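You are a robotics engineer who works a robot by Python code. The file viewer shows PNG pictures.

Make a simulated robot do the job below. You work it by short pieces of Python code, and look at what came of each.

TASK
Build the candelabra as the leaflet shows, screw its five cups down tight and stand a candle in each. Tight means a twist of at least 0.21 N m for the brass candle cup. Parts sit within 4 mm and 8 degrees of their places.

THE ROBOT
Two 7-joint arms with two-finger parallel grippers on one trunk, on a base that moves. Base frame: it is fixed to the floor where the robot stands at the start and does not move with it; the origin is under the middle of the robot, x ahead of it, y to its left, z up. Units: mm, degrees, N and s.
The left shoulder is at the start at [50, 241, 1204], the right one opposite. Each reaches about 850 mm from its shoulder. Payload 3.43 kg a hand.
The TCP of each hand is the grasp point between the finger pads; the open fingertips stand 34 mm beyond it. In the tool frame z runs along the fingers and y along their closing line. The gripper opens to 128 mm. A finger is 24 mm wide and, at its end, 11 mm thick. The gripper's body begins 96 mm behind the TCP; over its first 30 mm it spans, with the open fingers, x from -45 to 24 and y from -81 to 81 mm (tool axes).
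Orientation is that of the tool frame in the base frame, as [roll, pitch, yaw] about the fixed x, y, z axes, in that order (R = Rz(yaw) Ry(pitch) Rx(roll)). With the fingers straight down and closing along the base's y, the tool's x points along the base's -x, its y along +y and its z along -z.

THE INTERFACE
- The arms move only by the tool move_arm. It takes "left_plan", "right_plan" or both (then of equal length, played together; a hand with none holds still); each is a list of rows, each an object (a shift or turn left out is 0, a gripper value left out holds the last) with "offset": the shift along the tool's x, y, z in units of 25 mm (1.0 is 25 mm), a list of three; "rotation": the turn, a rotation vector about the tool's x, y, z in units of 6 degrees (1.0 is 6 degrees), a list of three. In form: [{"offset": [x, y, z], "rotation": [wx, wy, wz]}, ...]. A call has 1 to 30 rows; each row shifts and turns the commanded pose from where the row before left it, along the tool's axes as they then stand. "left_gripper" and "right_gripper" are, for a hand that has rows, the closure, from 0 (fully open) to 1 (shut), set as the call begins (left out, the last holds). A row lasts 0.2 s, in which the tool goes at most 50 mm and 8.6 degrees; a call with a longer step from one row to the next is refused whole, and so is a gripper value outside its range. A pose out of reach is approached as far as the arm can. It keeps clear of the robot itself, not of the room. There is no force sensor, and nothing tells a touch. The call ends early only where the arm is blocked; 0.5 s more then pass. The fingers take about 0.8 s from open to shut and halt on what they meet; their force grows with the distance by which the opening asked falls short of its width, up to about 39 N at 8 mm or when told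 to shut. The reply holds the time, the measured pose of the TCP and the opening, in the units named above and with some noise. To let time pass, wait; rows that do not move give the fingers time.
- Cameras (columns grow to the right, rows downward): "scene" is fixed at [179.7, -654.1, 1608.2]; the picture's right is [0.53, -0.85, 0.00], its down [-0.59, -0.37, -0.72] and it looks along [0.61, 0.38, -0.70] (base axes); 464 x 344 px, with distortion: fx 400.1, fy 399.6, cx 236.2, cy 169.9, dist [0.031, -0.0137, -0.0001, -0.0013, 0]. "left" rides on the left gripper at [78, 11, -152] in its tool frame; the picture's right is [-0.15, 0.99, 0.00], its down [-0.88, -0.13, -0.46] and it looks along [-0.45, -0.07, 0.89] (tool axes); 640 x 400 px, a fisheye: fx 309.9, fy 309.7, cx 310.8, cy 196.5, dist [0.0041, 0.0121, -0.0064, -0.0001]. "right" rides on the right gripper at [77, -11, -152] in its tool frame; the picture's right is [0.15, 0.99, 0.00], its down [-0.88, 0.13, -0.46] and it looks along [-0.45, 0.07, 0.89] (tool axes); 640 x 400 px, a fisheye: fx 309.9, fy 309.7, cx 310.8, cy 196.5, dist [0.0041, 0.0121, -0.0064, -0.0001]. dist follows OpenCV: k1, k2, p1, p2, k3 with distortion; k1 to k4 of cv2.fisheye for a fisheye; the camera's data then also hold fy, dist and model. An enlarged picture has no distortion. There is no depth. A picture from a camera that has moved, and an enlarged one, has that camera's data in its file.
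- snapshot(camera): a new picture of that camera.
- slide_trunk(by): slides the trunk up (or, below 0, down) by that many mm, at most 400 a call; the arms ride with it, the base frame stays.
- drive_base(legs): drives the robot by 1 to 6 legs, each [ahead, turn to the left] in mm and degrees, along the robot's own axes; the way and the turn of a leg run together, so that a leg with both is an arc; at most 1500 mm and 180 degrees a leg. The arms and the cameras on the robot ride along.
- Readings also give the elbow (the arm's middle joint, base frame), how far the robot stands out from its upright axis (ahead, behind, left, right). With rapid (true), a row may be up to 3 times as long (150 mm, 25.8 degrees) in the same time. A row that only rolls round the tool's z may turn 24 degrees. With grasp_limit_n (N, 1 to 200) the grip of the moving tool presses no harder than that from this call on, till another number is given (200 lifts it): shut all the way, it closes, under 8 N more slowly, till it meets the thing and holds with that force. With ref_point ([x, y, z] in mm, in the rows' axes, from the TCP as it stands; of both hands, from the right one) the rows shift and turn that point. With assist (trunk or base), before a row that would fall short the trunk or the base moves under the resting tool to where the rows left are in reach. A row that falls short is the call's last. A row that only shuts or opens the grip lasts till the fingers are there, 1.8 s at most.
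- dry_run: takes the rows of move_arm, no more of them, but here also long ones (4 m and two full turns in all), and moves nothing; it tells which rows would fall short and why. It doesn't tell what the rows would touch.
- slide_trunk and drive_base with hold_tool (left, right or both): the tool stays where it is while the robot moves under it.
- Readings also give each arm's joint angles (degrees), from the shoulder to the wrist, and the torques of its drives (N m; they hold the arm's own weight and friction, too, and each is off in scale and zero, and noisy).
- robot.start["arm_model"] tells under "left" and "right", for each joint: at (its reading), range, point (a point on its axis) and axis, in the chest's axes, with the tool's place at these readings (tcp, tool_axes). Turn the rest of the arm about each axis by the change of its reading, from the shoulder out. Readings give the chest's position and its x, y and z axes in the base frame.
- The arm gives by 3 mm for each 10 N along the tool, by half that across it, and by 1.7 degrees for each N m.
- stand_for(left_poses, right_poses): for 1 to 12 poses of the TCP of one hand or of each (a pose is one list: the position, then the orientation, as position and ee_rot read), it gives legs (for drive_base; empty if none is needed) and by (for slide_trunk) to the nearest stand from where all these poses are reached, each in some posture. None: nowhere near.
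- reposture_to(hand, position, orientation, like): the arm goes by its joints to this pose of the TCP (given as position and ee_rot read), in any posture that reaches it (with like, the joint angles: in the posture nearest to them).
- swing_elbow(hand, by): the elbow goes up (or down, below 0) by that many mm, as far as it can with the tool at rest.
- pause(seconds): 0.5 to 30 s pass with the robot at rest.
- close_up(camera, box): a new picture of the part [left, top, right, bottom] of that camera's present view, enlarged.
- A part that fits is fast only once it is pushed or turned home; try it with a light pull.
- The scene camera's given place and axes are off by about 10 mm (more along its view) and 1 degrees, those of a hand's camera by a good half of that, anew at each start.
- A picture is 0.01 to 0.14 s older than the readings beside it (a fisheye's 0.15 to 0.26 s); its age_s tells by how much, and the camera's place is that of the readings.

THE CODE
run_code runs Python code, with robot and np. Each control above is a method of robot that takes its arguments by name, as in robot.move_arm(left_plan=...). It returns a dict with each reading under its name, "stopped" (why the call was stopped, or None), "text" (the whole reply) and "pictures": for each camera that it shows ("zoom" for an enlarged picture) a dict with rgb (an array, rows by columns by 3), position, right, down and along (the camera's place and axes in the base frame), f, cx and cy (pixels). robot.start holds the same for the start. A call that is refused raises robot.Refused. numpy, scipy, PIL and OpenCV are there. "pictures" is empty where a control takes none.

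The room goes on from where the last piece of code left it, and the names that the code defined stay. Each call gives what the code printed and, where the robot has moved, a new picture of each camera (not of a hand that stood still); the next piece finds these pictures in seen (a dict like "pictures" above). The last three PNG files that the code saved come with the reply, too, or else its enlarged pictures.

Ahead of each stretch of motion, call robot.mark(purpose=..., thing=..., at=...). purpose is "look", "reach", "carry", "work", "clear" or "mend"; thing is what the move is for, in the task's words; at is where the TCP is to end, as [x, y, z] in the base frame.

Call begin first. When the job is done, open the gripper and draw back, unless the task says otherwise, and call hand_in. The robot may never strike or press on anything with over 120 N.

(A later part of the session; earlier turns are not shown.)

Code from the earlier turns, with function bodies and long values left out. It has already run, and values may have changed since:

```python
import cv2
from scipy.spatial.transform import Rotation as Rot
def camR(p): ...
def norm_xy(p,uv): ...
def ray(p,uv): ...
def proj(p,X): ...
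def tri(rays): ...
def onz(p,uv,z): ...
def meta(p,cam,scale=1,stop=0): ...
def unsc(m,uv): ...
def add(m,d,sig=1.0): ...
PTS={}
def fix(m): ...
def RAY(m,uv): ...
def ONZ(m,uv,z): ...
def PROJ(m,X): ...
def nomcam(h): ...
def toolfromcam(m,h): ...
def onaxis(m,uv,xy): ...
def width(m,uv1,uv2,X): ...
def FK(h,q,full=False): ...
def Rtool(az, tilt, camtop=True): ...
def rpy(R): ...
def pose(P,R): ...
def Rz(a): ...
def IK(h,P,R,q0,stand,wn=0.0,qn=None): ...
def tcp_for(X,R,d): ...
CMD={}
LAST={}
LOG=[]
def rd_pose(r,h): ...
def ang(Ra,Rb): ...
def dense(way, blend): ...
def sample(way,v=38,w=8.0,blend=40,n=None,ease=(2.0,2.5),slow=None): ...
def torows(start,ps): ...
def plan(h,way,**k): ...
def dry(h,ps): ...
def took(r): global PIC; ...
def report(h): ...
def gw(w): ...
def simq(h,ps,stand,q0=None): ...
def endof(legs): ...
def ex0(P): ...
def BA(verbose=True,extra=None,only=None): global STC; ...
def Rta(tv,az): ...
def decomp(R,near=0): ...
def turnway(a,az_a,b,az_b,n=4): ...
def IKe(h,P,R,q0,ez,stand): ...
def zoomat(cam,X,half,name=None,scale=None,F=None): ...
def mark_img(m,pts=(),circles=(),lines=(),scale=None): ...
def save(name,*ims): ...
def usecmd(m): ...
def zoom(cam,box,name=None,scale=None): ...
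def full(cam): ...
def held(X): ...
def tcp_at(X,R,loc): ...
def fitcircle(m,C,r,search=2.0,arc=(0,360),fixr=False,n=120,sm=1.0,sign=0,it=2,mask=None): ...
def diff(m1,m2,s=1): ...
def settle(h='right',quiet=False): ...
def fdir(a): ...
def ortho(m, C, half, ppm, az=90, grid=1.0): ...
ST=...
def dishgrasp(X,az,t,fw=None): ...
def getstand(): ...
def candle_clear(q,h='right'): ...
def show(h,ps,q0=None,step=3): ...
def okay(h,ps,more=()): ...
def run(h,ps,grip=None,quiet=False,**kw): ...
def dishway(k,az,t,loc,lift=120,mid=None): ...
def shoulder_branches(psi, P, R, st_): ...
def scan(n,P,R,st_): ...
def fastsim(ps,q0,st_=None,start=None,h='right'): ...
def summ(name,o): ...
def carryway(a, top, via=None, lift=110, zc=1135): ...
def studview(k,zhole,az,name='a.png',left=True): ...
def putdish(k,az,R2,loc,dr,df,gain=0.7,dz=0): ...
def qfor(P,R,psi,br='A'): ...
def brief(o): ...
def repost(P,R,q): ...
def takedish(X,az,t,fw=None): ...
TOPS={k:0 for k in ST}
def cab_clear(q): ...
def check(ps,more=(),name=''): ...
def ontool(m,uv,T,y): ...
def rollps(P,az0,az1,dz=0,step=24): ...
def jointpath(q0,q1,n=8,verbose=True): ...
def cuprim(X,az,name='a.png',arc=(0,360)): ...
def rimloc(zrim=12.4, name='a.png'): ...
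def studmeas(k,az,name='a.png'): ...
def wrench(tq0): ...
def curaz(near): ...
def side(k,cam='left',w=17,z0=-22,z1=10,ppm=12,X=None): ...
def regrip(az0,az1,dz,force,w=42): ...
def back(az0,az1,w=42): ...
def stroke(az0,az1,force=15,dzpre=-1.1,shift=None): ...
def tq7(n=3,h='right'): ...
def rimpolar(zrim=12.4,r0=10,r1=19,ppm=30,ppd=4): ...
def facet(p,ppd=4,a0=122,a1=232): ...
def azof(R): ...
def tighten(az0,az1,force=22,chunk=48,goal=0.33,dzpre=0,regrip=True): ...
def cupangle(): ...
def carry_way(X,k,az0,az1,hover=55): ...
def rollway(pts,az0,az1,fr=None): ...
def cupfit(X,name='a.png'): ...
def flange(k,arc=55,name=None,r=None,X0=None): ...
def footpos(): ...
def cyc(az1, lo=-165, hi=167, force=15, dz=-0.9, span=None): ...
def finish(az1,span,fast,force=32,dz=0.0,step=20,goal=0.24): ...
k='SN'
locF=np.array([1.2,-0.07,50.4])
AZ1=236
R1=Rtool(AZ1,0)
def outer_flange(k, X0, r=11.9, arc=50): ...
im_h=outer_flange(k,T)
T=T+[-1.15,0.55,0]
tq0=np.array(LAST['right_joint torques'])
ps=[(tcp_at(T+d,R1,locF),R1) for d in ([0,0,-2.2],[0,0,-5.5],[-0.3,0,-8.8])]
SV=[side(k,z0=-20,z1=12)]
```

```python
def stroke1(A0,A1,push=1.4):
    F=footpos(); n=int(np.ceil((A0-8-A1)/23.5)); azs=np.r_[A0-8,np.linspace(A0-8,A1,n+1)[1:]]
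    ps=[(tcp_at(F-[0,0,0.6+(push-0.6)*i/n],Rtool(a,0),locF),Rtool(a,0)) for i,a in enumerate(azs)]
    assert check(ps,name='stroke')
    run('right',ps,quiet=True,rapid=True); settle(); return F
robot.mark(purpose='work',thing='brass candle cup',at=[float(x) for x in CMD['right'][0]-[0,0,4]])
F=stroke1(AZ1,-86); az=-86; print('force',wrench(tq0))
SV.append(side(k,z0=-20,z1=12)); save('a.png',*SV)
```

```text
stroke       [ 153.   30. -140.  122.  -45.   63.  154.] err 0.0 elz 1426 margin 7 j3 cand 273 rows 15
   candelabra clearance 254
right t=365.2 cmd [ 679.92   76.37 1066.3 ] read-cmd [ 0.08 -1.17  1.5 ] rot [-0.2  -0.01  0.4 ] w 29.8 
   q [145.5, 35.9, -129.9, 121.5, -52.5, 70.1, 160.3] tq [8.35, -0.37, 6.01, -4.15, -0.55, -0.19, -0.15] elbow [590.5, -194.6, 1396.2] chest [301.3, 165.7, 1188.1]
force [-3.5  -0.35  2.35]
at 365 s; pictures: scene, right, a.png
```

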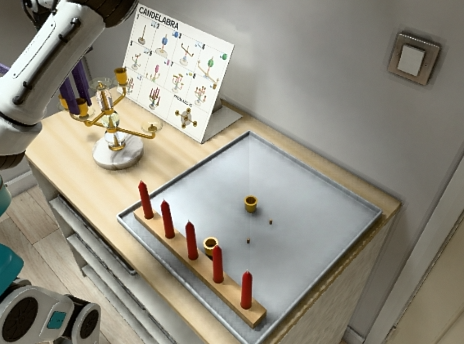

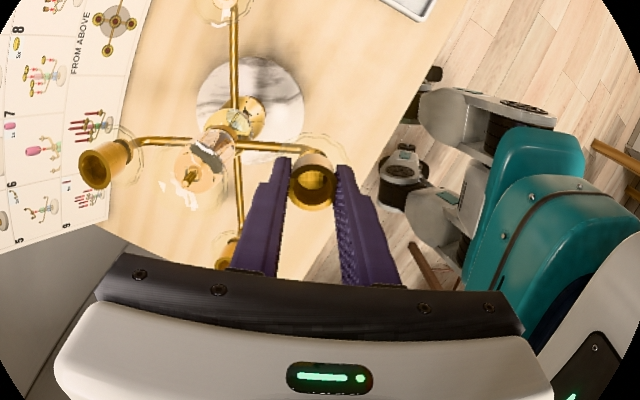

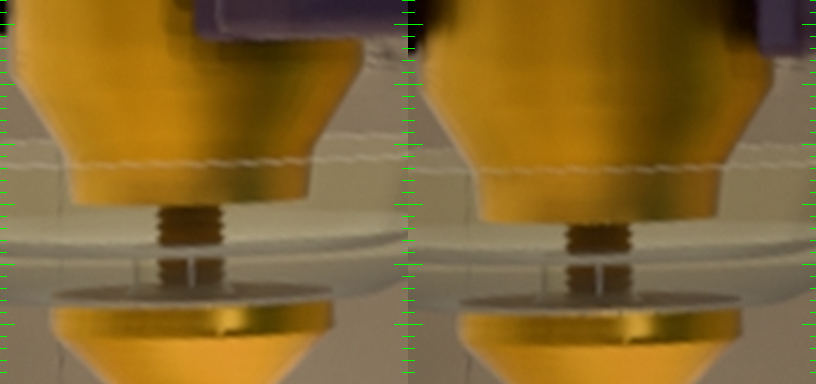

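```python
def cyc(az1,lo=-167,hi=169,force=15,dz=-0.9,span=None,shift=None):
    j=LAST['right_joint angles'][6]; a0=az1+min(span or 999,(j-lo)*1.02)
    P=CMD['right'][0]
    while 'every row' not in robot.dry_run(right_plan=torows(CMD['right'],rollps(P,az1,a0)))['text']: a0-=4
    back(az1,a0); j0=LAST['right_joint angles'][6]
    a1=a0-(hi-j0)*1.02
    while 'every row' not in robot.dry_run(right_plan=torows(CMD['right'],rollps(P,a0,a1)))['text']: a1+=4
    stroke(a0,a1,force,dz,shift); print('   az',round(a0),'->',round(a1),'j7 from',j0,'turn',round(a0-a1)); return a1
sh=np.r_[F[:2]+[-0.5,0]-CMD['right'][0][:2],0]; print(sh)
for i in range(3):
    az=cyc(az,shift=sh if i==0 else None,dz=-0.8); SV.append(side(k,z0=-20,z1=12)); print('   force',np.round(wrench(tq0),1))
report('right'); save('a.png',*SV[1:])
```

```text
[-0.35 -1.19  0.  ]
stroke: t 374.2 j7 162.1 twist reading -0.04 -0.13 w 29.8 z 1065.8 cmd [ 679.57   75.18 1065.5 ]
   az 248 -> -87 j7 from -159.5 turn 335
   force [-1.4 -0.1  1.9]
stroke: t 383.5 j7 163.0 twist reading -0.01 -0.12 w 29.9 z 1064.3 cmd [ 679.57   75.18 1064.7 ]
   az 248 -> -87 j7 from -160.2 turn 336
   force [-1.2  0.1  2.5]
stroke: t 393.0 j7 163.1 twist reading -0.04 -0.12 w 29.6 z 1063.1 cmd [ 679.57   75.18 1063.9 ]
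   az 249 -> -88 j7 from -161.3 turn 337
   force [-1.  -0.3  3.1]
right t=393.0 cmd [ 679.57   75.18 1063.9 ] read-cmd [-0.47 -0.88 -0.8 ] rot [0.08 0.4  0.73] w 29.6 
   q [142.6, 37.9, -127.2, 121.8, -54.8, 72.0, 163.1] tq [8.08, -1.06, 6.08, -2.94, -0.08, -0.02, -0.12] elbow [593.3, -201.7, 1385.1] chest [300.9, 165.0, 1188.1]
at 393 s; pictures: scene, right, a.png
```

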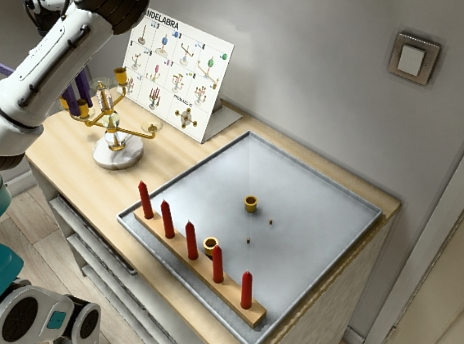

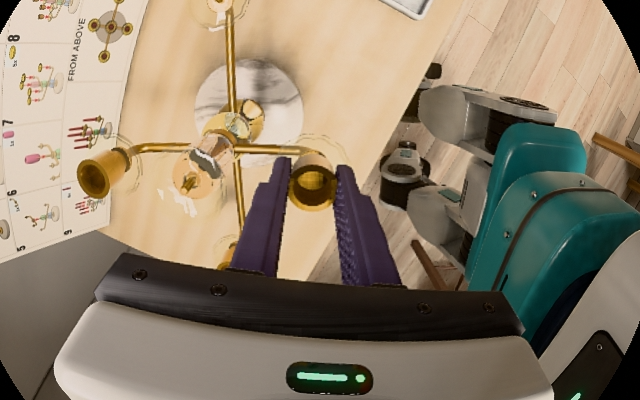

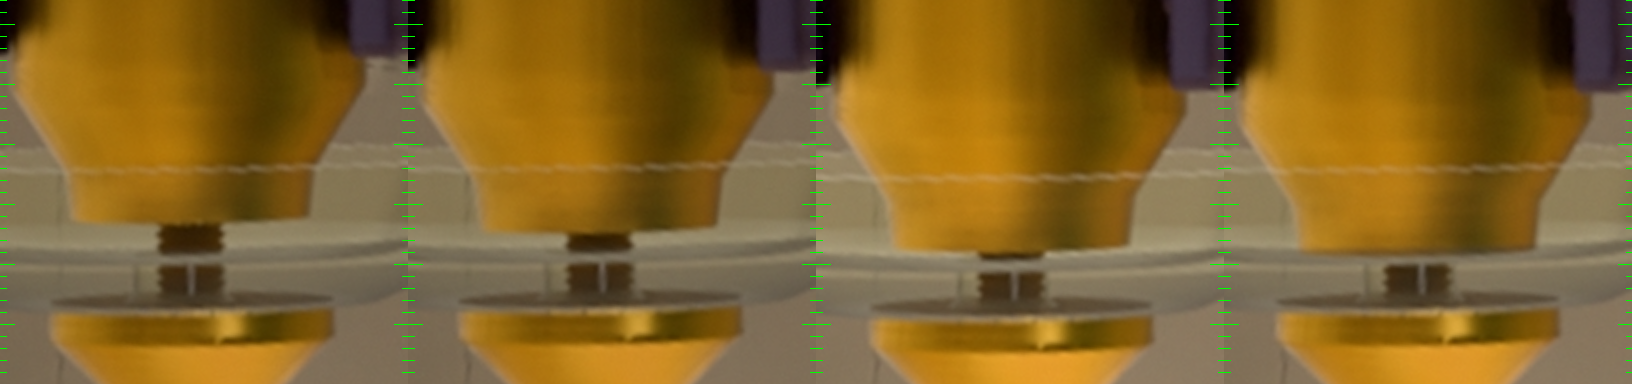

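```python
az=finish(az,240,144,step=24,goal=0.31)
print(cupangle()); report('right')
SV.append(side(k,z0=-20,z1=12)); save('a.png',*SV[-3:])
```

```text
base -0.06 log [(8, 0.16), (-16, 0.21), (-40, 0.32)] settled 0.24 j7 118.9
(np.float64(8.5), np.float64(2.7))
right t=400.6 cmd [ 679.57   75.18 1063.9 ] read-cmd [-2.47  0.42  1.  ] rot [0.28 0.03 0.83] w 29.5 
   q [135.8, 41.6, -118.8, 122.1, -59.2, 77.2, 118.9] tq [8.34, -0.38, 4.78, -3.42, -0.79, 0.74, 0.24] elbow [611.0, -211.4, 1354.9] chest [300.9, 164.9, 1185.9]
at 401 s; pictures: scene, right, a.png
```

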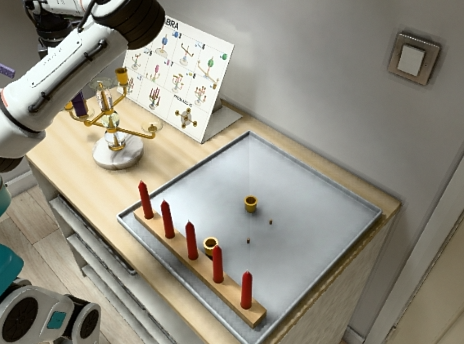

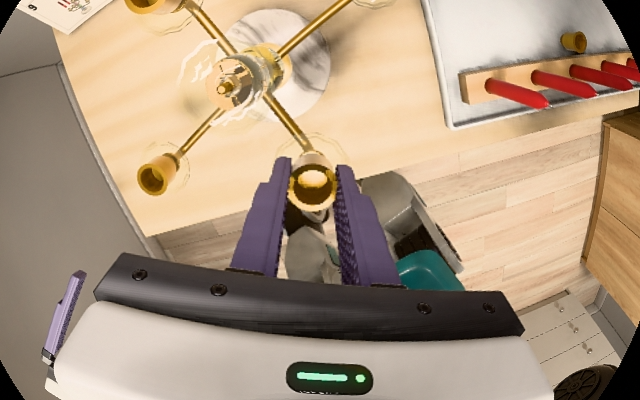

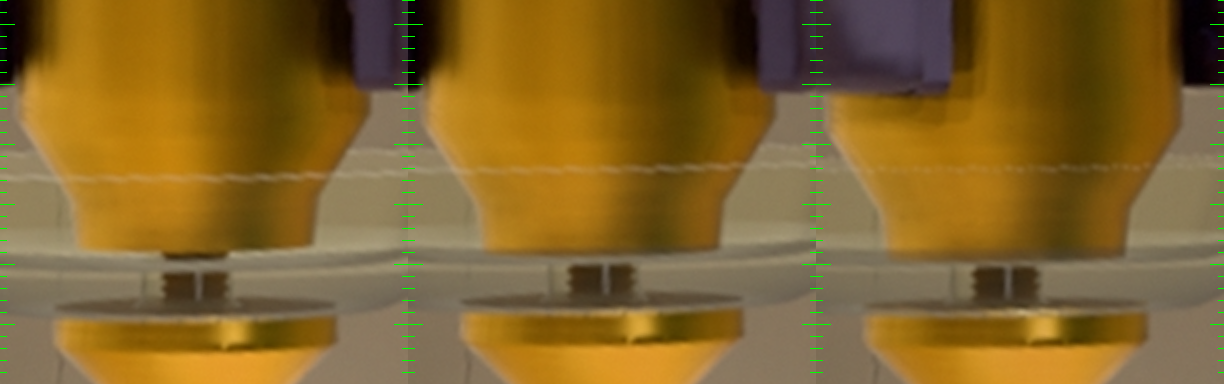

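```python
P=CMD['right'][0]; c0=cupangle()
run('right',rollps(P,az,az-17),quiet=True); az-=17; t=LAST['right_joint torques']; settle(quiet=True)
print(az,'imm',t[4:],'settled',LAST['right_joint torques'][4:],'w',LAST['right_width'],'cup angle',c0,cupangle())
SV.append(side(k,z0=-20,z1=12)); save('a.png',*SV[-3:])
```

```text
-56.63199999999995 imm [-0.64, 0.9, 0.38] settled [-0.64, 0.82, 0.3] w 29.5 cup angle (np.float64(8.53), np.float64(2.72)) (np.float64(4.05), np.float64(2.38))
at 402 s; pictures: scene, right, a.png
```

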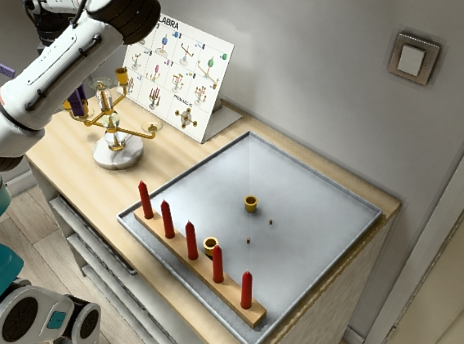

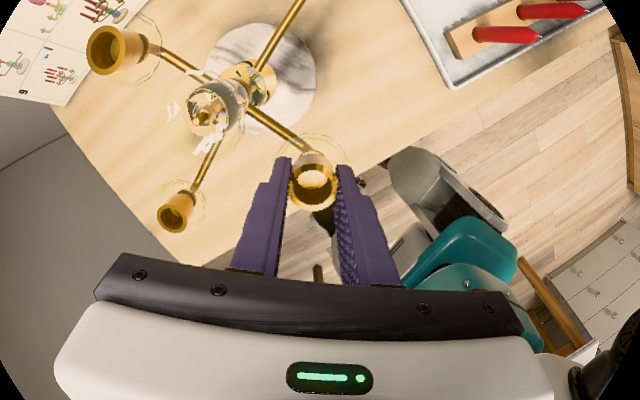

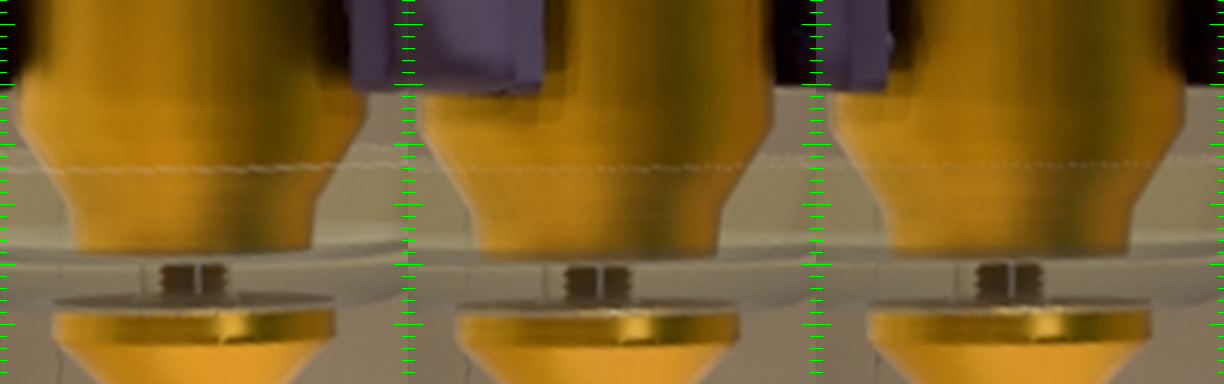

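```python
P,R=CMD['right']; X=PTS['cupE']; AZ=165; TOPS['SN']=28
pts=[P,np.r_[P[:2],1108],[690,10,1112],[700,-150,1050],[665,-300,985],np.r_[X[:2]+[15,0],950],np.r_[X[:2],935]]
way=rollway(pts,az,AZ,[0,0.08,0.25,0.6,0.93,1,1]); ps=sample(way,v=42,w=8.5,ease=(0.5,1.2),n=30)
print(max(ang(a[1],b[1]) for a,b in zip([CMD['right']]+ps[:-1],ps)), np.round([p[0] for p in ps[:6]]),np.round([np.r_[p[0],azof(p[1])] for p in ps[-6:]]))
more=[(np.r_[X[:2],zz],Rtool(AZ,0)) for zz in (900,873)]
assert check(ps,more,'toE')
robot.mark(purpose='clear',thing='brass candle cup',at=[float(P[0]),float(P[1]),1108.])
run('right',[(P,R),(P,R)],grip=1,grasp_limit_n=6,quiet=True)
run('right',[(P,R)],grip=gw(45),quiet=True); print(LAST['right_width'])
robot.mark(purpose='reach',thing='brass candle cup',at=[float(X[0]),float(X[1]),873.])
run('right',ps,quiet=True); settle(); print('cand',candle_clear(LAST['right_joint angles']))
ci,m=cuprim(X,AZ); Xm=cupfit(ci[0])
```

```text
7.647705399986917 [[ 680.   75. 1081.]
 [ 680.   74. 1098.]
 [ 681.   67. 1107.]
 [ 683.   55. 1109.]
 [ 685.   41. 1110.]
 [ 687.   28. 1111.]] [[ 673. -267.  999.  134.]
 [ 669. -283.  992.  141.]
 [ 662. -299.  983.  149.]
 [ 646. -316.  969.  157.]
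 [ 624. -333.  949.  164.]
 [ 610. -335.  935.  165.]]
toE          [ 125.  129. -121.  117. -110.   97. -161.] err 0.2 elz 1077 margin 4 j6 cand 128 rows 32
   candelabra clearance 263
44.7
right t=410.0 cmd [ 609.52 -335.2   935.  ] read-cmd [ 5.58 -3.3  -1.4 ] rot [ 0.07 -0.12  0.4 ] w 44.7 
   q [106.8, 122.2, -102.2, 117.2, -96.9, 95.9, -158.2] tq [-0.67, -3.04, 7.52, 0.74, 0.03, 0.09, -0.05] elbow [313.6, -357.8, 1142.3] chest [301.8, 165.2, 1188.0]
cand 189.20697066425572
inner (array([ 607.71, -334.02,  860.46]), 12.516404183591712, 0.289, 0.38)
inner (array([ 607.25, -333.16,  860.46]), 13.211648644826337, 0.266, 0.44) 
outer (array([ 607.35, -333.44,  860.46]), 15.9260385058382, 0.385, 0.33)
at 410 s; pictures: scene, right, a.png
```

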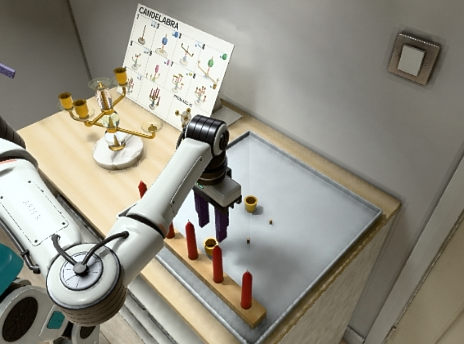

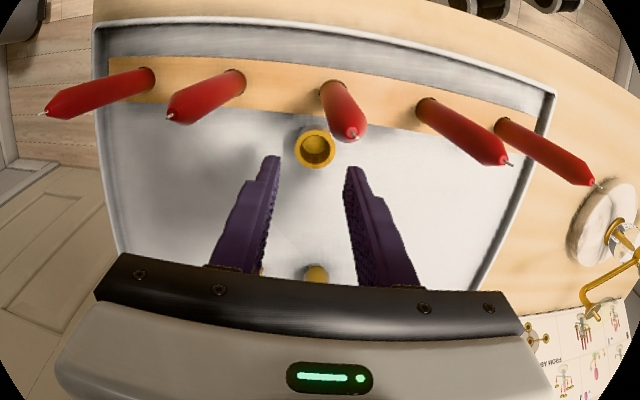

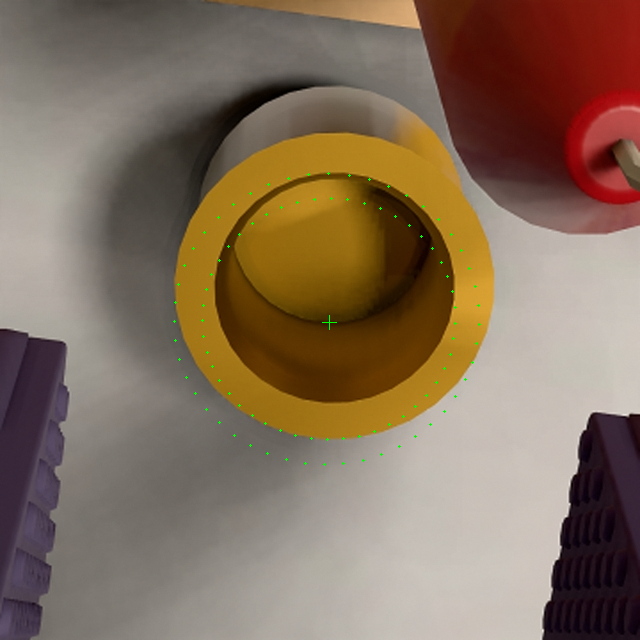

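```python
F_=full('right'); Pc,Rc=toolfromcam(F_,'right'); print('cam-cmd',Pc-CMD['right'][0],'read',LAST['right_position'],LAST['text'][:600])
Xm=cupfit(np.array([604.,-332.,860.46]))
```

```text
cam-cmd [0. 0. 0.] read [615.1, -338.5, 933.6] t: 410.0
left_position: [634.4, 359.6, 1038.2]
left_ee_rot: [179.9, 59.8, 114.7]
left_width: 128.0
left_joint angles: [66.4, 80.7, -71.8, 132.4, 121.4, -37.7, -45.0]
left_joint torques: [8.93, 4.28, 4.84, 1.15, 0.21, 0.37, 0.31]
left_elbow: [305.5, 723.7, 1166.5]
right_position: [615.1, -338.5, 933.6]
right_ee_rot: [179.9, 0.1, 165.4]
right_width: 44.7
right_joint angles: [106.8, 122.2, -102.2, 117.2, -96.9, 95.9, -158.2]
right_joint torques: [-0.67, -3.04, 7.52, 0.74, 0.03, 0.09, -0.05]
right_elbow: [313.6, -357.8, 1142.3]
trunk travel left (down, up): [-359.0, 42.0]
robot x, y, heading: [299
inner (array([ 603.9 , -332.21,  860.46]), 12.423862160091412, 0.018, 1.0) 
outer (array([ 603.89, -332.22,  860.46]), 16.544541412451792, 0.025, 0.98)
at 410 s; pictures: a.png
```

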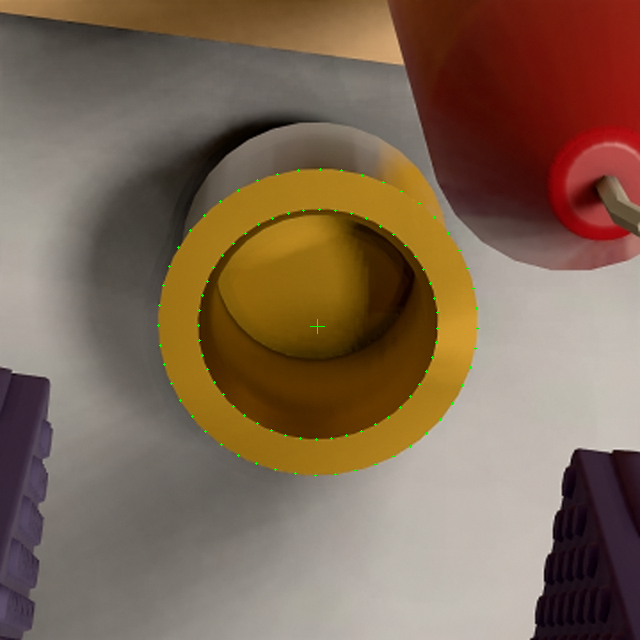

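```python
print(LAST['text'][560:])
print([ (l[1].get('t'),l[1].get('right_position'),l[1].get('chest position')) for l in LOG[-4:]])
s=getstand(); Pf,Rf=FK('right',LAST['right_joint angles']); print('FK',Rz(s[2])@Pf+[s[0],s[1],s[3]])
print(LOG[-2][1].keys())
Rg=Rtool(AZ,0)
for G in ([609.5,-335.2,873.],[604,-332.2,873.]):
    r=robot.dry_run(right_plan=torows(CMD['right'],plan('right',[(np.array(G),Rg)],v=25))); print(r['text'])
```

```text
[-359.0, 42.0]
robot x, y, heading: [299.0, 166.3, 11.5]
stands out: [447.0, 280.0, 608.0, 626.0]
chest position: [301.8, 165.2, 1188.0]
chest axes: [[0.9795, 0.2013, 0.0], [-0.2013, 0.9795, 0.0], [0.0, 0.0, 1.0]]
[(402.5, [676.8, 74.5, 1063.5], [301.6, 165.3, 1187.7]), (403.1, [678.6, 73.2, 1063.6], [301.8, 165.2, 1187.7]), (409.5, [614.7, -338.8, 933.3], [301.7, 165.3, 1188.0]), (410.0, [615.1, -338.5, 933.6], [301.8, 165.2, 1188.0])]
FK [ 615.02 -338.51  933.53]
dict_keys(['stopped', 't', 'left_position', 'left_ee_rot', 'left_width', 'left_joint angles', 'left_joint torques', 'left_elbow', 'right_position', 'right_ee_rot', 'right_width', 'right_joint angles', 'right_joint torques', 'right_elbow', "right joints allow a turn about the tool's z of", 'trunk travel left (down, up)', 'robot x, y, heading', 'stands out', 'chest position', 'chest axes'])
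every row is in reach
every row is in reach
at 410 s; pictures: scene
```

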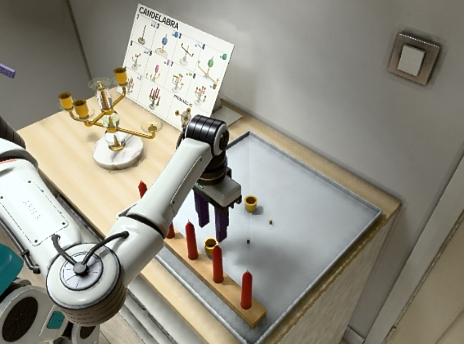

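```python
p=robot.snapshot(camera='right')['pictures']['right']; print({k:v for k,v in p.items() if k!='rgb'})
Pc,Rc=toolfromcam(p,'right'); print(Pc-CMD['right'][0],np.degrees(Rot.from_matrix(Rc@CMD['right'][1].T).as_rotvec()))
```

```text
{'position': array([ 536.2, -331.2, 1086.4]), 'right': array([0.11, 0.99, 0.  ]), 'down': array([ 0.88, -0.1 ,  0.46]), 'along': array([ 0.45, -0.05, -0.89]), 'f': 309.9, 'cx': 310.8, 'cy': 196.5, 'fy': 309.7, 'dist': array([ 0.  ,  0.01, -0.01, -0.  ]), 'model': 'fisheye', 'age_s': 0.209}
[ 4.78 -4.38 -0.89] [ 0.06 -0.09  0.36]
at 410 s; pictures: none, as the robot has not moved
```

```python
def resync(h='right'):
    P,R=rd_pose(LAST,h); s=getstand(); Pf,Rf=FK(h,LAST[h+'_joint angles']); Pf=Rz(s[2])@Pf+[s[0],s[1],s[3]]
    print('resync',(P+Pf)/2-CMD[h][0]); CMD[h]=((P+Pf)/2,R)
resync()
Rg=Rtool(AZ,0); G=np.array([609.2,-335.4,873.])
ps=plan('right',[(G+[0,0,35],Rg),(G,Rg)],v=25,blend=8); assert check(ps,name='down')
run('right',ps,quiet=True)
run('right',[CMD['right']],grip=1,grasp_limit_n=15,quiet=True); settle()
loc,rb,rl=rimloc(13)
```

```text
resync [ 5.54 -3.31 -1.43]
down         [ 106.  123. -113.  117. -102.   85. -158.] err 0.1 elz 1137 margin 13 j7 cand 137 rows 5
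   candelabra clearance 338
right t=413.4 cmd [ 609.2 -335.4  873. ] read-cmd [-1.1  0.5  2.4] rot [0.03 0.1  0.4 ] w 30.1 
   q [103.6, 122.7, -111.0, 117.1, -100.9, 85.0, -157.6] tq [-0.97, -1.28, 7.29, 0.9, -0.06, 0.16, -0.09] elbow [311.9, -354.5, 1142.9] chest [301.2, 165.0, 1183.8]
  bore [ 0.28 -0.2  13.  ] r 12.25 (0.022, 0.82)  lip [ 0.3  -0.19 13.  ] r 16.34 (0.027, 0.85)
at 413 s; pictures: scene, right, a.png
```

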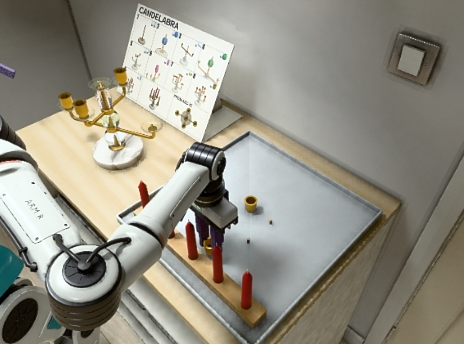

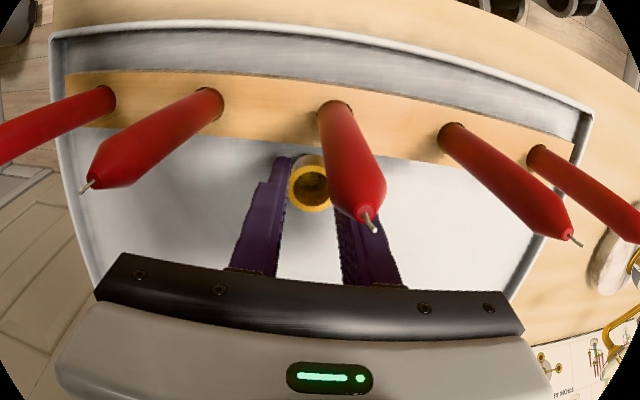

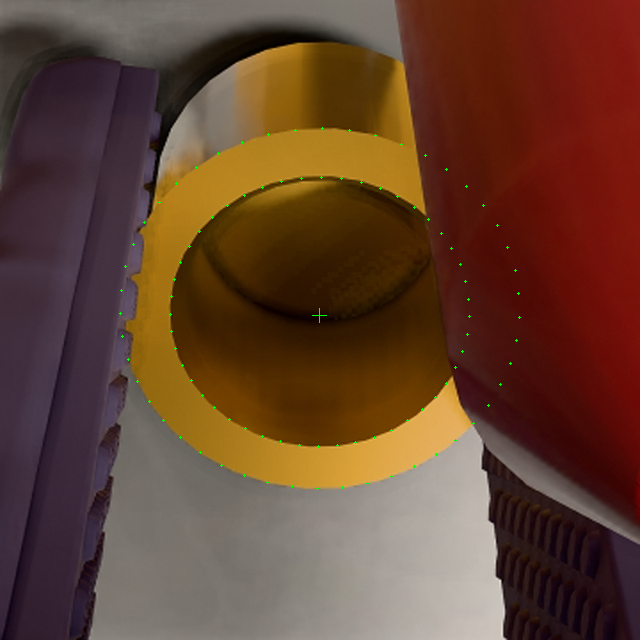

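```python
k='LR'; locF=np.array([-0.45,-0.1,52.1]); AZ1=208; R1=Rtool(AZ1,0); ST[k][2]=967.
H=tcp_at(ST[k]+[0,0,48],R1,locF)
pts=[CMD['right'][0],np.r_[G[:2]+[3,0],925],[665,-305,975],[760,-140,1050],H]
ps=sample(rollway(pts,AZ,AZ1,[0,0,0,0.5,1]),v=40)
more=[(H-[0,0,z],R1) for z in (25,50,62)]
assert check(ps,more,'carry')
robot.mark(purpose='carry',thing='brass candle cup',at=[float(x) for x in H-[0,0,60]])
run('right',ps,quiet=True); settle()
loc,rb,rl=rimloc(14.6,None)
m=studmeas(k,AZ1)
save('c.png',side(k,'scene',w=32,z0=-25,z1=65,ppm=8))
```

```text
carry        [ 103.   62.  -96.  109.  -82.   94. -149.] err 0.2 elz 1219 margin 11 j6 cand 148 rows 17
   candelabra clearance 220
right t=417.1 cmd [ 781.12  -41.93 1067.1 ] read-cmd [-3.02  2.03 -0.1 ] rot [ 0.01 -0.22  0.1 ] w 30.1 
   q [111.0, 59.9, -94.5, 106.5, -76.0, 100.2, -149.1] tq [10.04, -0.99, 7.79, -1.28, 0.01, 0.1, -0.08] elbow [610.2, -280.6, 1242.4] chest [301.2, 164.9, 1184.1]
  bore [-0.49 -0.06 14.6 ] r 12.37 (0.018, 0.93)  lip [-0.49 -0.06 14.6 ] r 16.51 (0.023, 1.0)
at 417 s; pictures: scene, right, a.png, c.png
```

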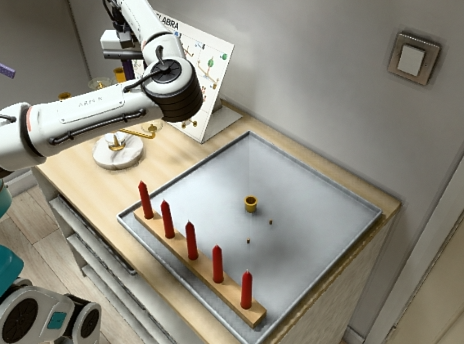

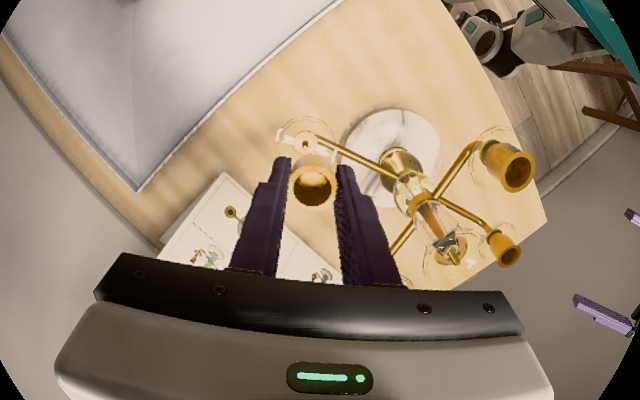

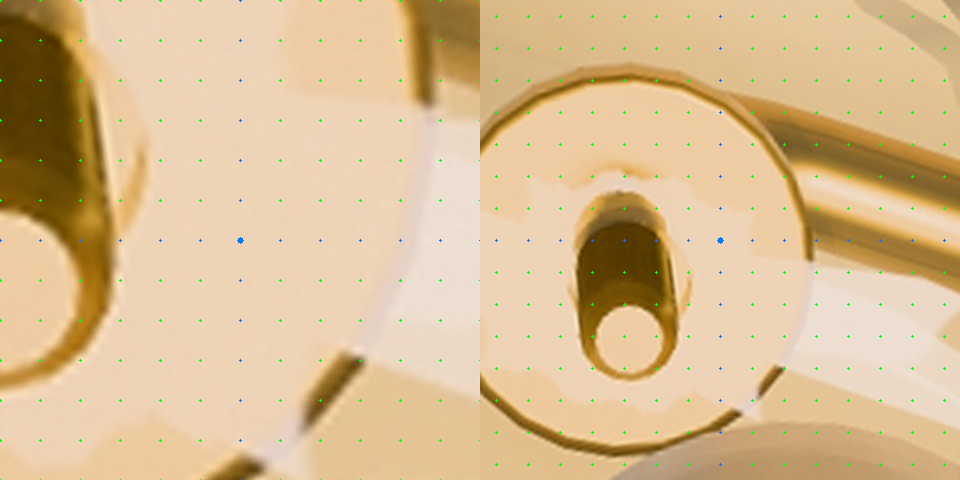

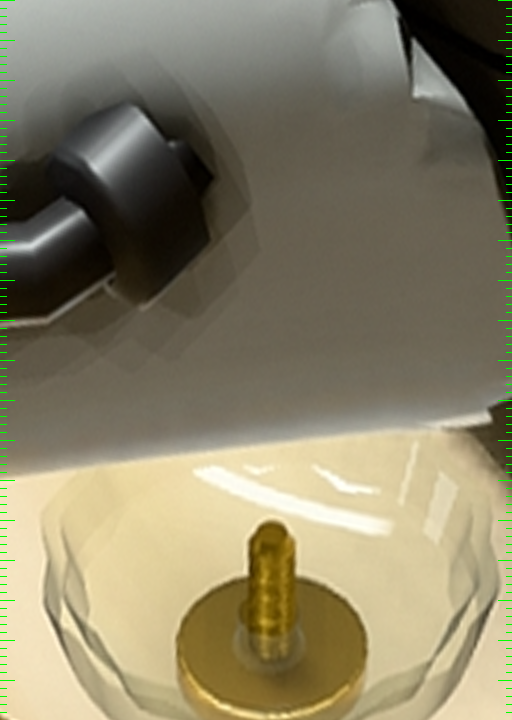

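```python
T=ST[k]+[3.85,-4.75,-0.6]; f0=flange(k,170,X0=T); im_h=outer_flange(k,T); T0=T.copy()
im_t=ortho(zoomat('right',T,18,scale=1),T,6,40,AZ1)
T=T+[-0.5,0.6,0]
ps=plan('right',[(tcp_at(T+[0,0,3.0],R1,locF),R1)],v=22); assert okay('right',ps,[(tcp_at(T+[0,0,-12],R1,locF),R1)])
run('right',ps,quiet=True); settle()
save('b.png',im_t,im_h,outer_flange(k,T))
save('a.png',side(k,'scene',z0=-25,z1=25))
```

```text
flange [ 4.65 -4.32 -0.6 ] (11.740137131449456, 0.095, 0.71)
right t=418.9 cmd [ 784.47  -46.08 1021.5 ] read-cmd [-3.17  2.58  0.  ] rot [ 0.01 -0.22  0.1 ] w 30.1 
   q [106.0, 61.6, -96.2, 108.4, -80.4, 95.1, -149.7] tq [10.18, -0.75, 8.0, -1.0, 0.05, 0.1, -0.08] elbow [608.2, -288.5, 1230.9] chest [301.2, 164.9, 1184.1]
at 419 s; pictures: scene, right, b.png, a.png
```

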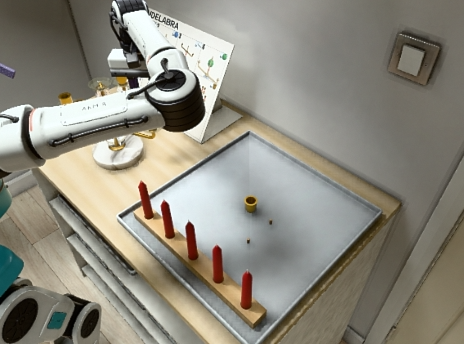

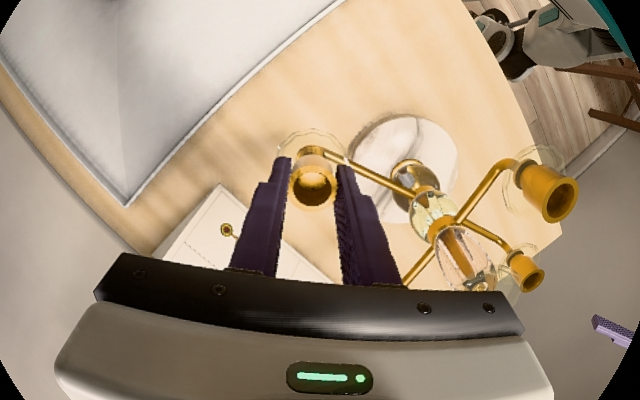

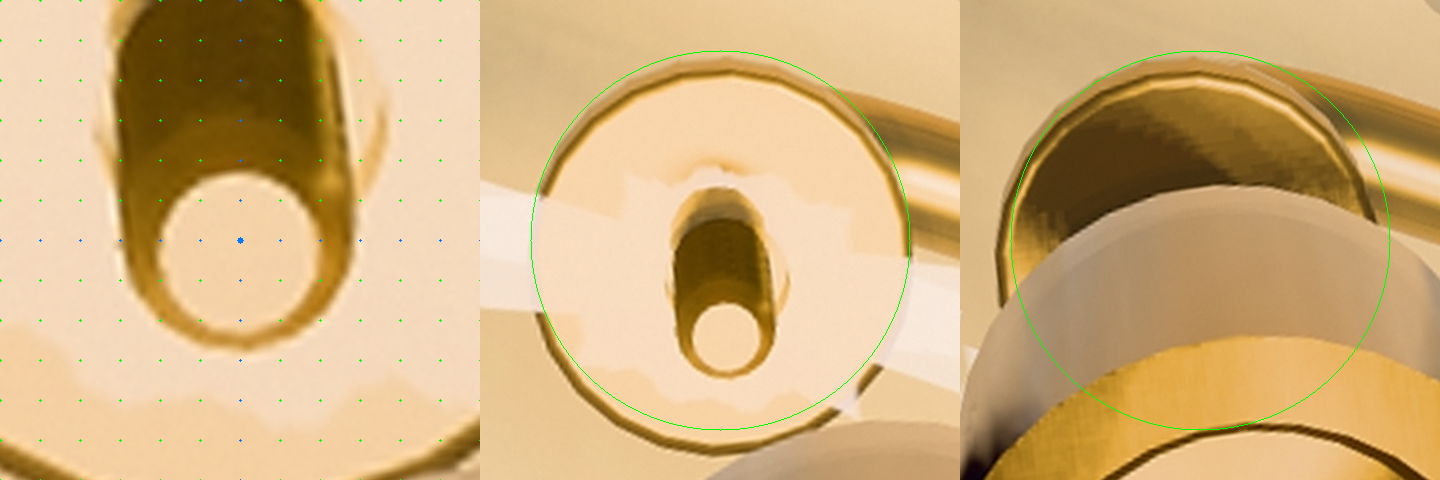

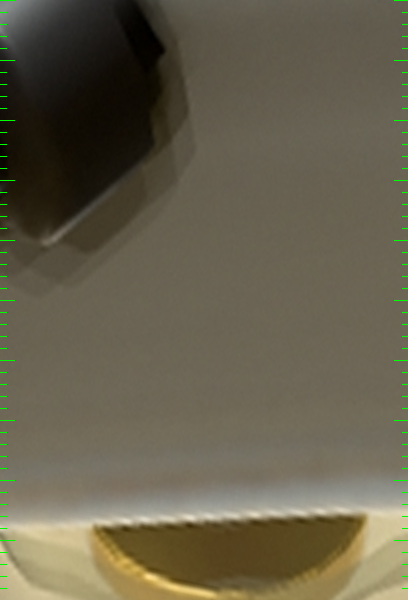

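```python
tq0=np.array(LAST['right_joint torques']); T=T+[0.37,-0.32,0]
ps=[(tcp_at(T+d,R1,locF),R1) for d in ([0,0,1.5],[0,0,-1.5],[0,0,-5],[0,0,-8.2])]
run('right',ps,quiet=True); settle(); print('force',wrench(tq0))
loc,rb,rl=rimloc(14.6,None)
save('b.png',im_h,outer_flange(k,T-[0,0,1.5]))
save('a.png',side(k,'scene',z0=-35,z1=5,w=25))
zoomat('left',ST['LR'],45,'c.png')
```

```text
right t=420.5 cmd [ 784.84  -46.4  1010.3 ] read-cmd [-2.84  2.3   0.4 ] rot [ 0.01 -0.22  0.1 ] w 30.0 
   q [104.7, 62.0, -96.6, 108.6, -81.5, 93.9, -149.9] tq [9.91, -0.82, 8.06, -0.95, -0.06, 0.12, -0.08] elbow [608.1, -285.9, 1224.6] chest [301.2, 164.9, 1184.1]
force [-0.3   0.24  0.19]
  bore [-0.52 -0.05 14.6 ] r 12.39 (0.032, 0.91)  lip [-0.48 -0.05 14.6 ] r 16.59 (0.026, 1.0)
at 421 s; pictures: scene, right, b.png, a.png, c.png
```

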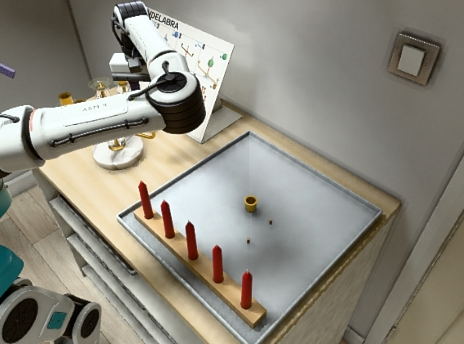

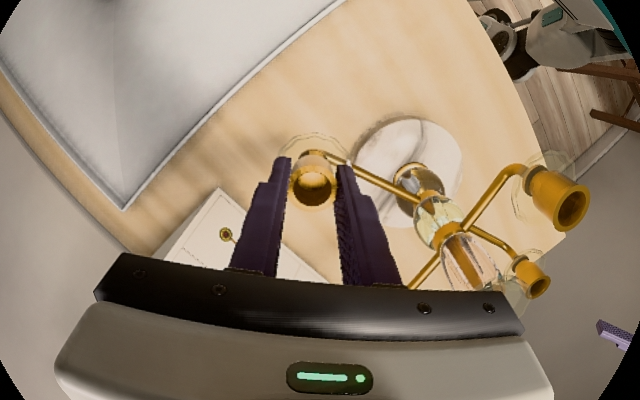

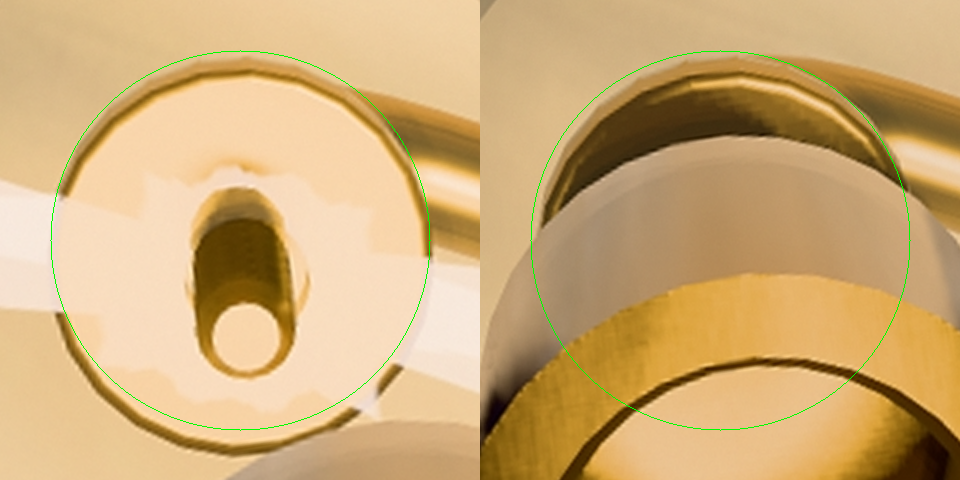

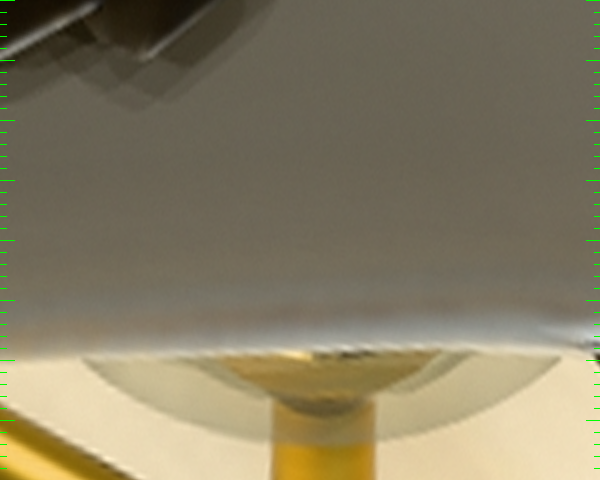

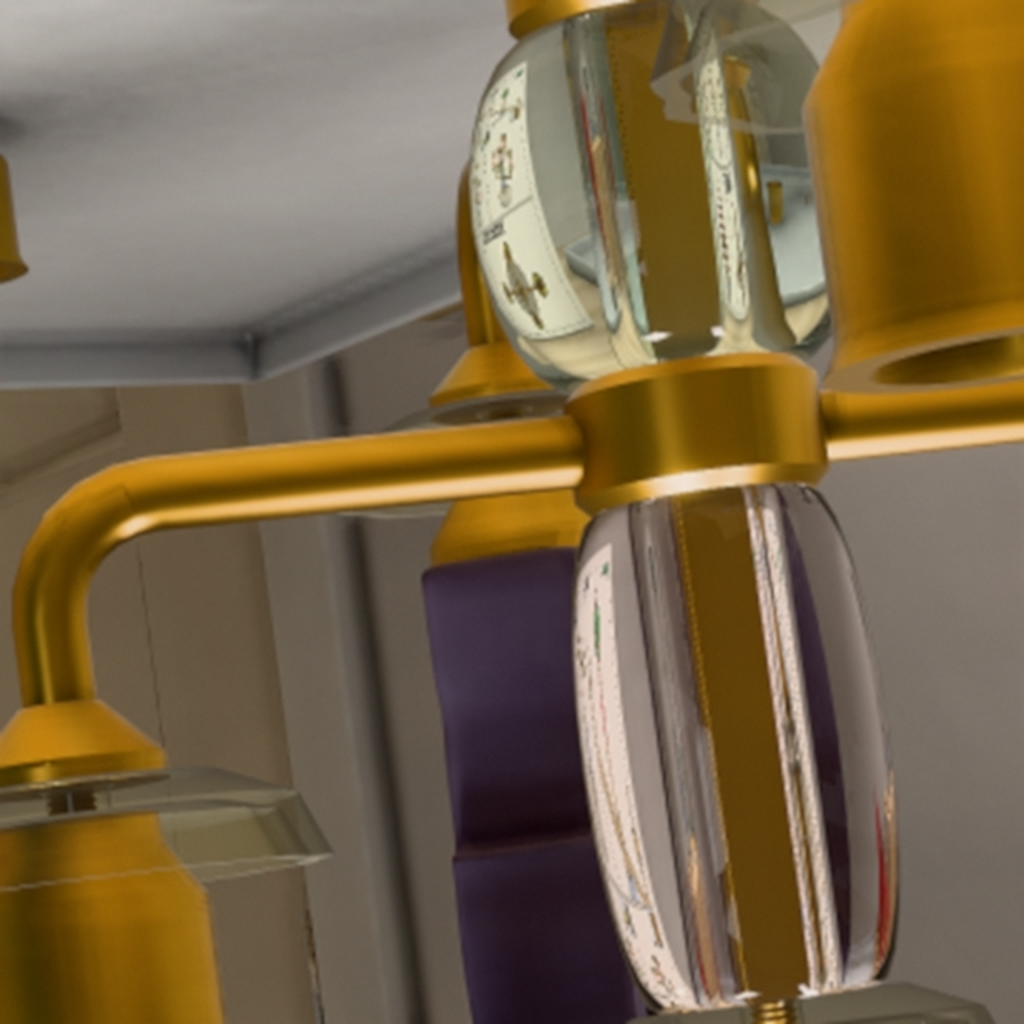

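```python
SV=[side(k,z0=-28,z1=14,w=22)]; save('a.png',*SV)
```

```text
at 421 s; pictures: a.png
```

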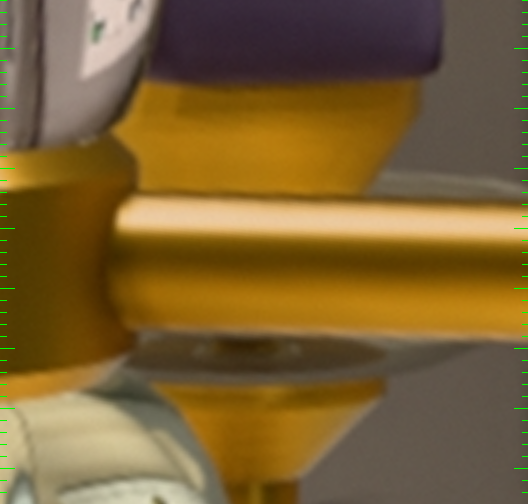

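```python
def stroke1(A0,A1,push=1.4,first=0.6):
    F=footpos(); n=int(np.ceil((A0-8-A1)/23.5)); azs=np.r_[A0-8,np.linspace(A0-8,A1,n+1)[1:]]
    ps=[(tcp_at(F-[0,0,first+(push-first)*i/n],Rtool(a,0),locF),Rtool(a,0)) for i,a in enumerate(azs)]
    assert check(ps,name='stroke')
    run('right',ps,quiet=True,rapid=True); settle(); return F
robot.mark(purpose='work',thing='brass candle cup',at=[float(x) for x in CMD['right'][0]-[0,0,5]])
F=stroke1(AZ1,-114,2.2,1.3); az=-114; print('force',wrench(tq0))
SV.append(side(k,z0=-28,z1=14,w=22)); save('a.png',*SV)
```

```text
stroke       [ 114.   61. -108.  108.  -78.   89.  171.] err 0.0 elz 1245 margin 1 j7 cand 239 rows 15
   candelabra clearance 226
right t=424.5 cmd [ 785.01  -46.64 1008.1 ] read-cmd [-2.51  2.14  1.3 ] rot [-0.  -0.   0.2] w 29.5 
   q [113.1, 61.0, -108.1, 108.7, -78.9, 88.7, 171.1] tq [9.47, -1.53, 7.61, -1.0, -0.02, 0.09, -0.1] elbow [606.0, -282.8, 1250.2] chest [302.5, 165.0, 1189.2]
force [-0.27 -0.    1.55]
at 424 s; pictures: scene, right, a.png
```

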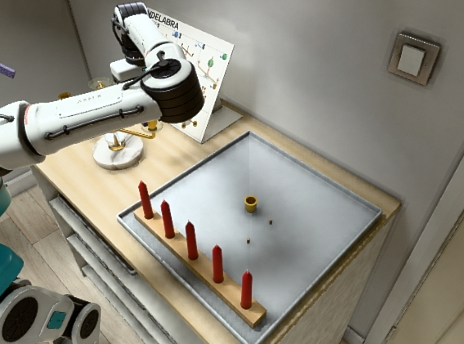

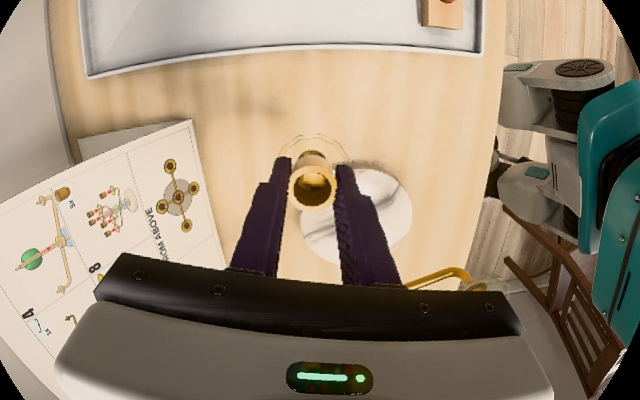

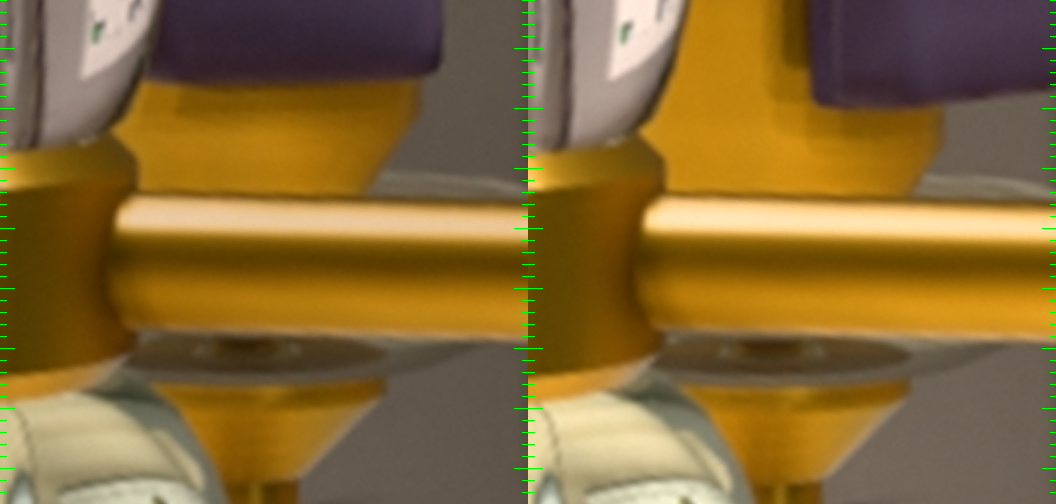

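```python
sh=np.r_[F[:2]-CMD['right'][0][:2],0]; print(sh)
for i in range(3):
    az=cyc(az,shift=None,dz=-0.95,hi=167); SV.append(side(k,z0=-28,z1=14,w=22)); print('   force',np.round(wrench(tq0),1))
report('right'); save('a.png',*[s[:,200:] for s in SV])
```

```text
[0.27 0.37 0.  ]
stroke: t 435.6 j7 172.3 twist reading -0.08 -0.1 w 30.4 z 1007.8 cmd [ 785.01  -46.64 1007.15]
   az 231 -> -115 j7 from -172.3 turn 346
   force [-0.1  0.3  1.1]
stroke: t 446.4 j7 172.3 twist reading -0.01 -0.12 w 29.8 z 1006.4 cmd [ 785.01  -46.64 1006.2 ]
   az 231 -> -115 j7 from -172.5 turn 346
   force [-0.6 -0.   1.3]
stroke: t 456.6 j7 172.6 twist reading -0.03 -0.12 w 30.3 z 1005.4 cmd [ 785.01  -46.64 1005.25]
   az 231 -> -116 j7 from -172.7 turn 346
   force [-0.6  0.4  1.7]
right t=456.6 cmd [ 785.01  -46.64 1005.25] read-cmd [-1.91  3.54  0.15] rot [0.13 0.05 0.14] w 30.3 
   q [116.7, 60.6, -112.3, 108.7, -77.5, 87.1, 172.6] tq [9.0, -2.04, 7.67, -1.32, -0.14, 0.16, -0.12] elbow [601.0, -284.1, 1252.1] chest [301.5, 165.4, 1184.3]
at 457 s; pictures: scene, a.png
```

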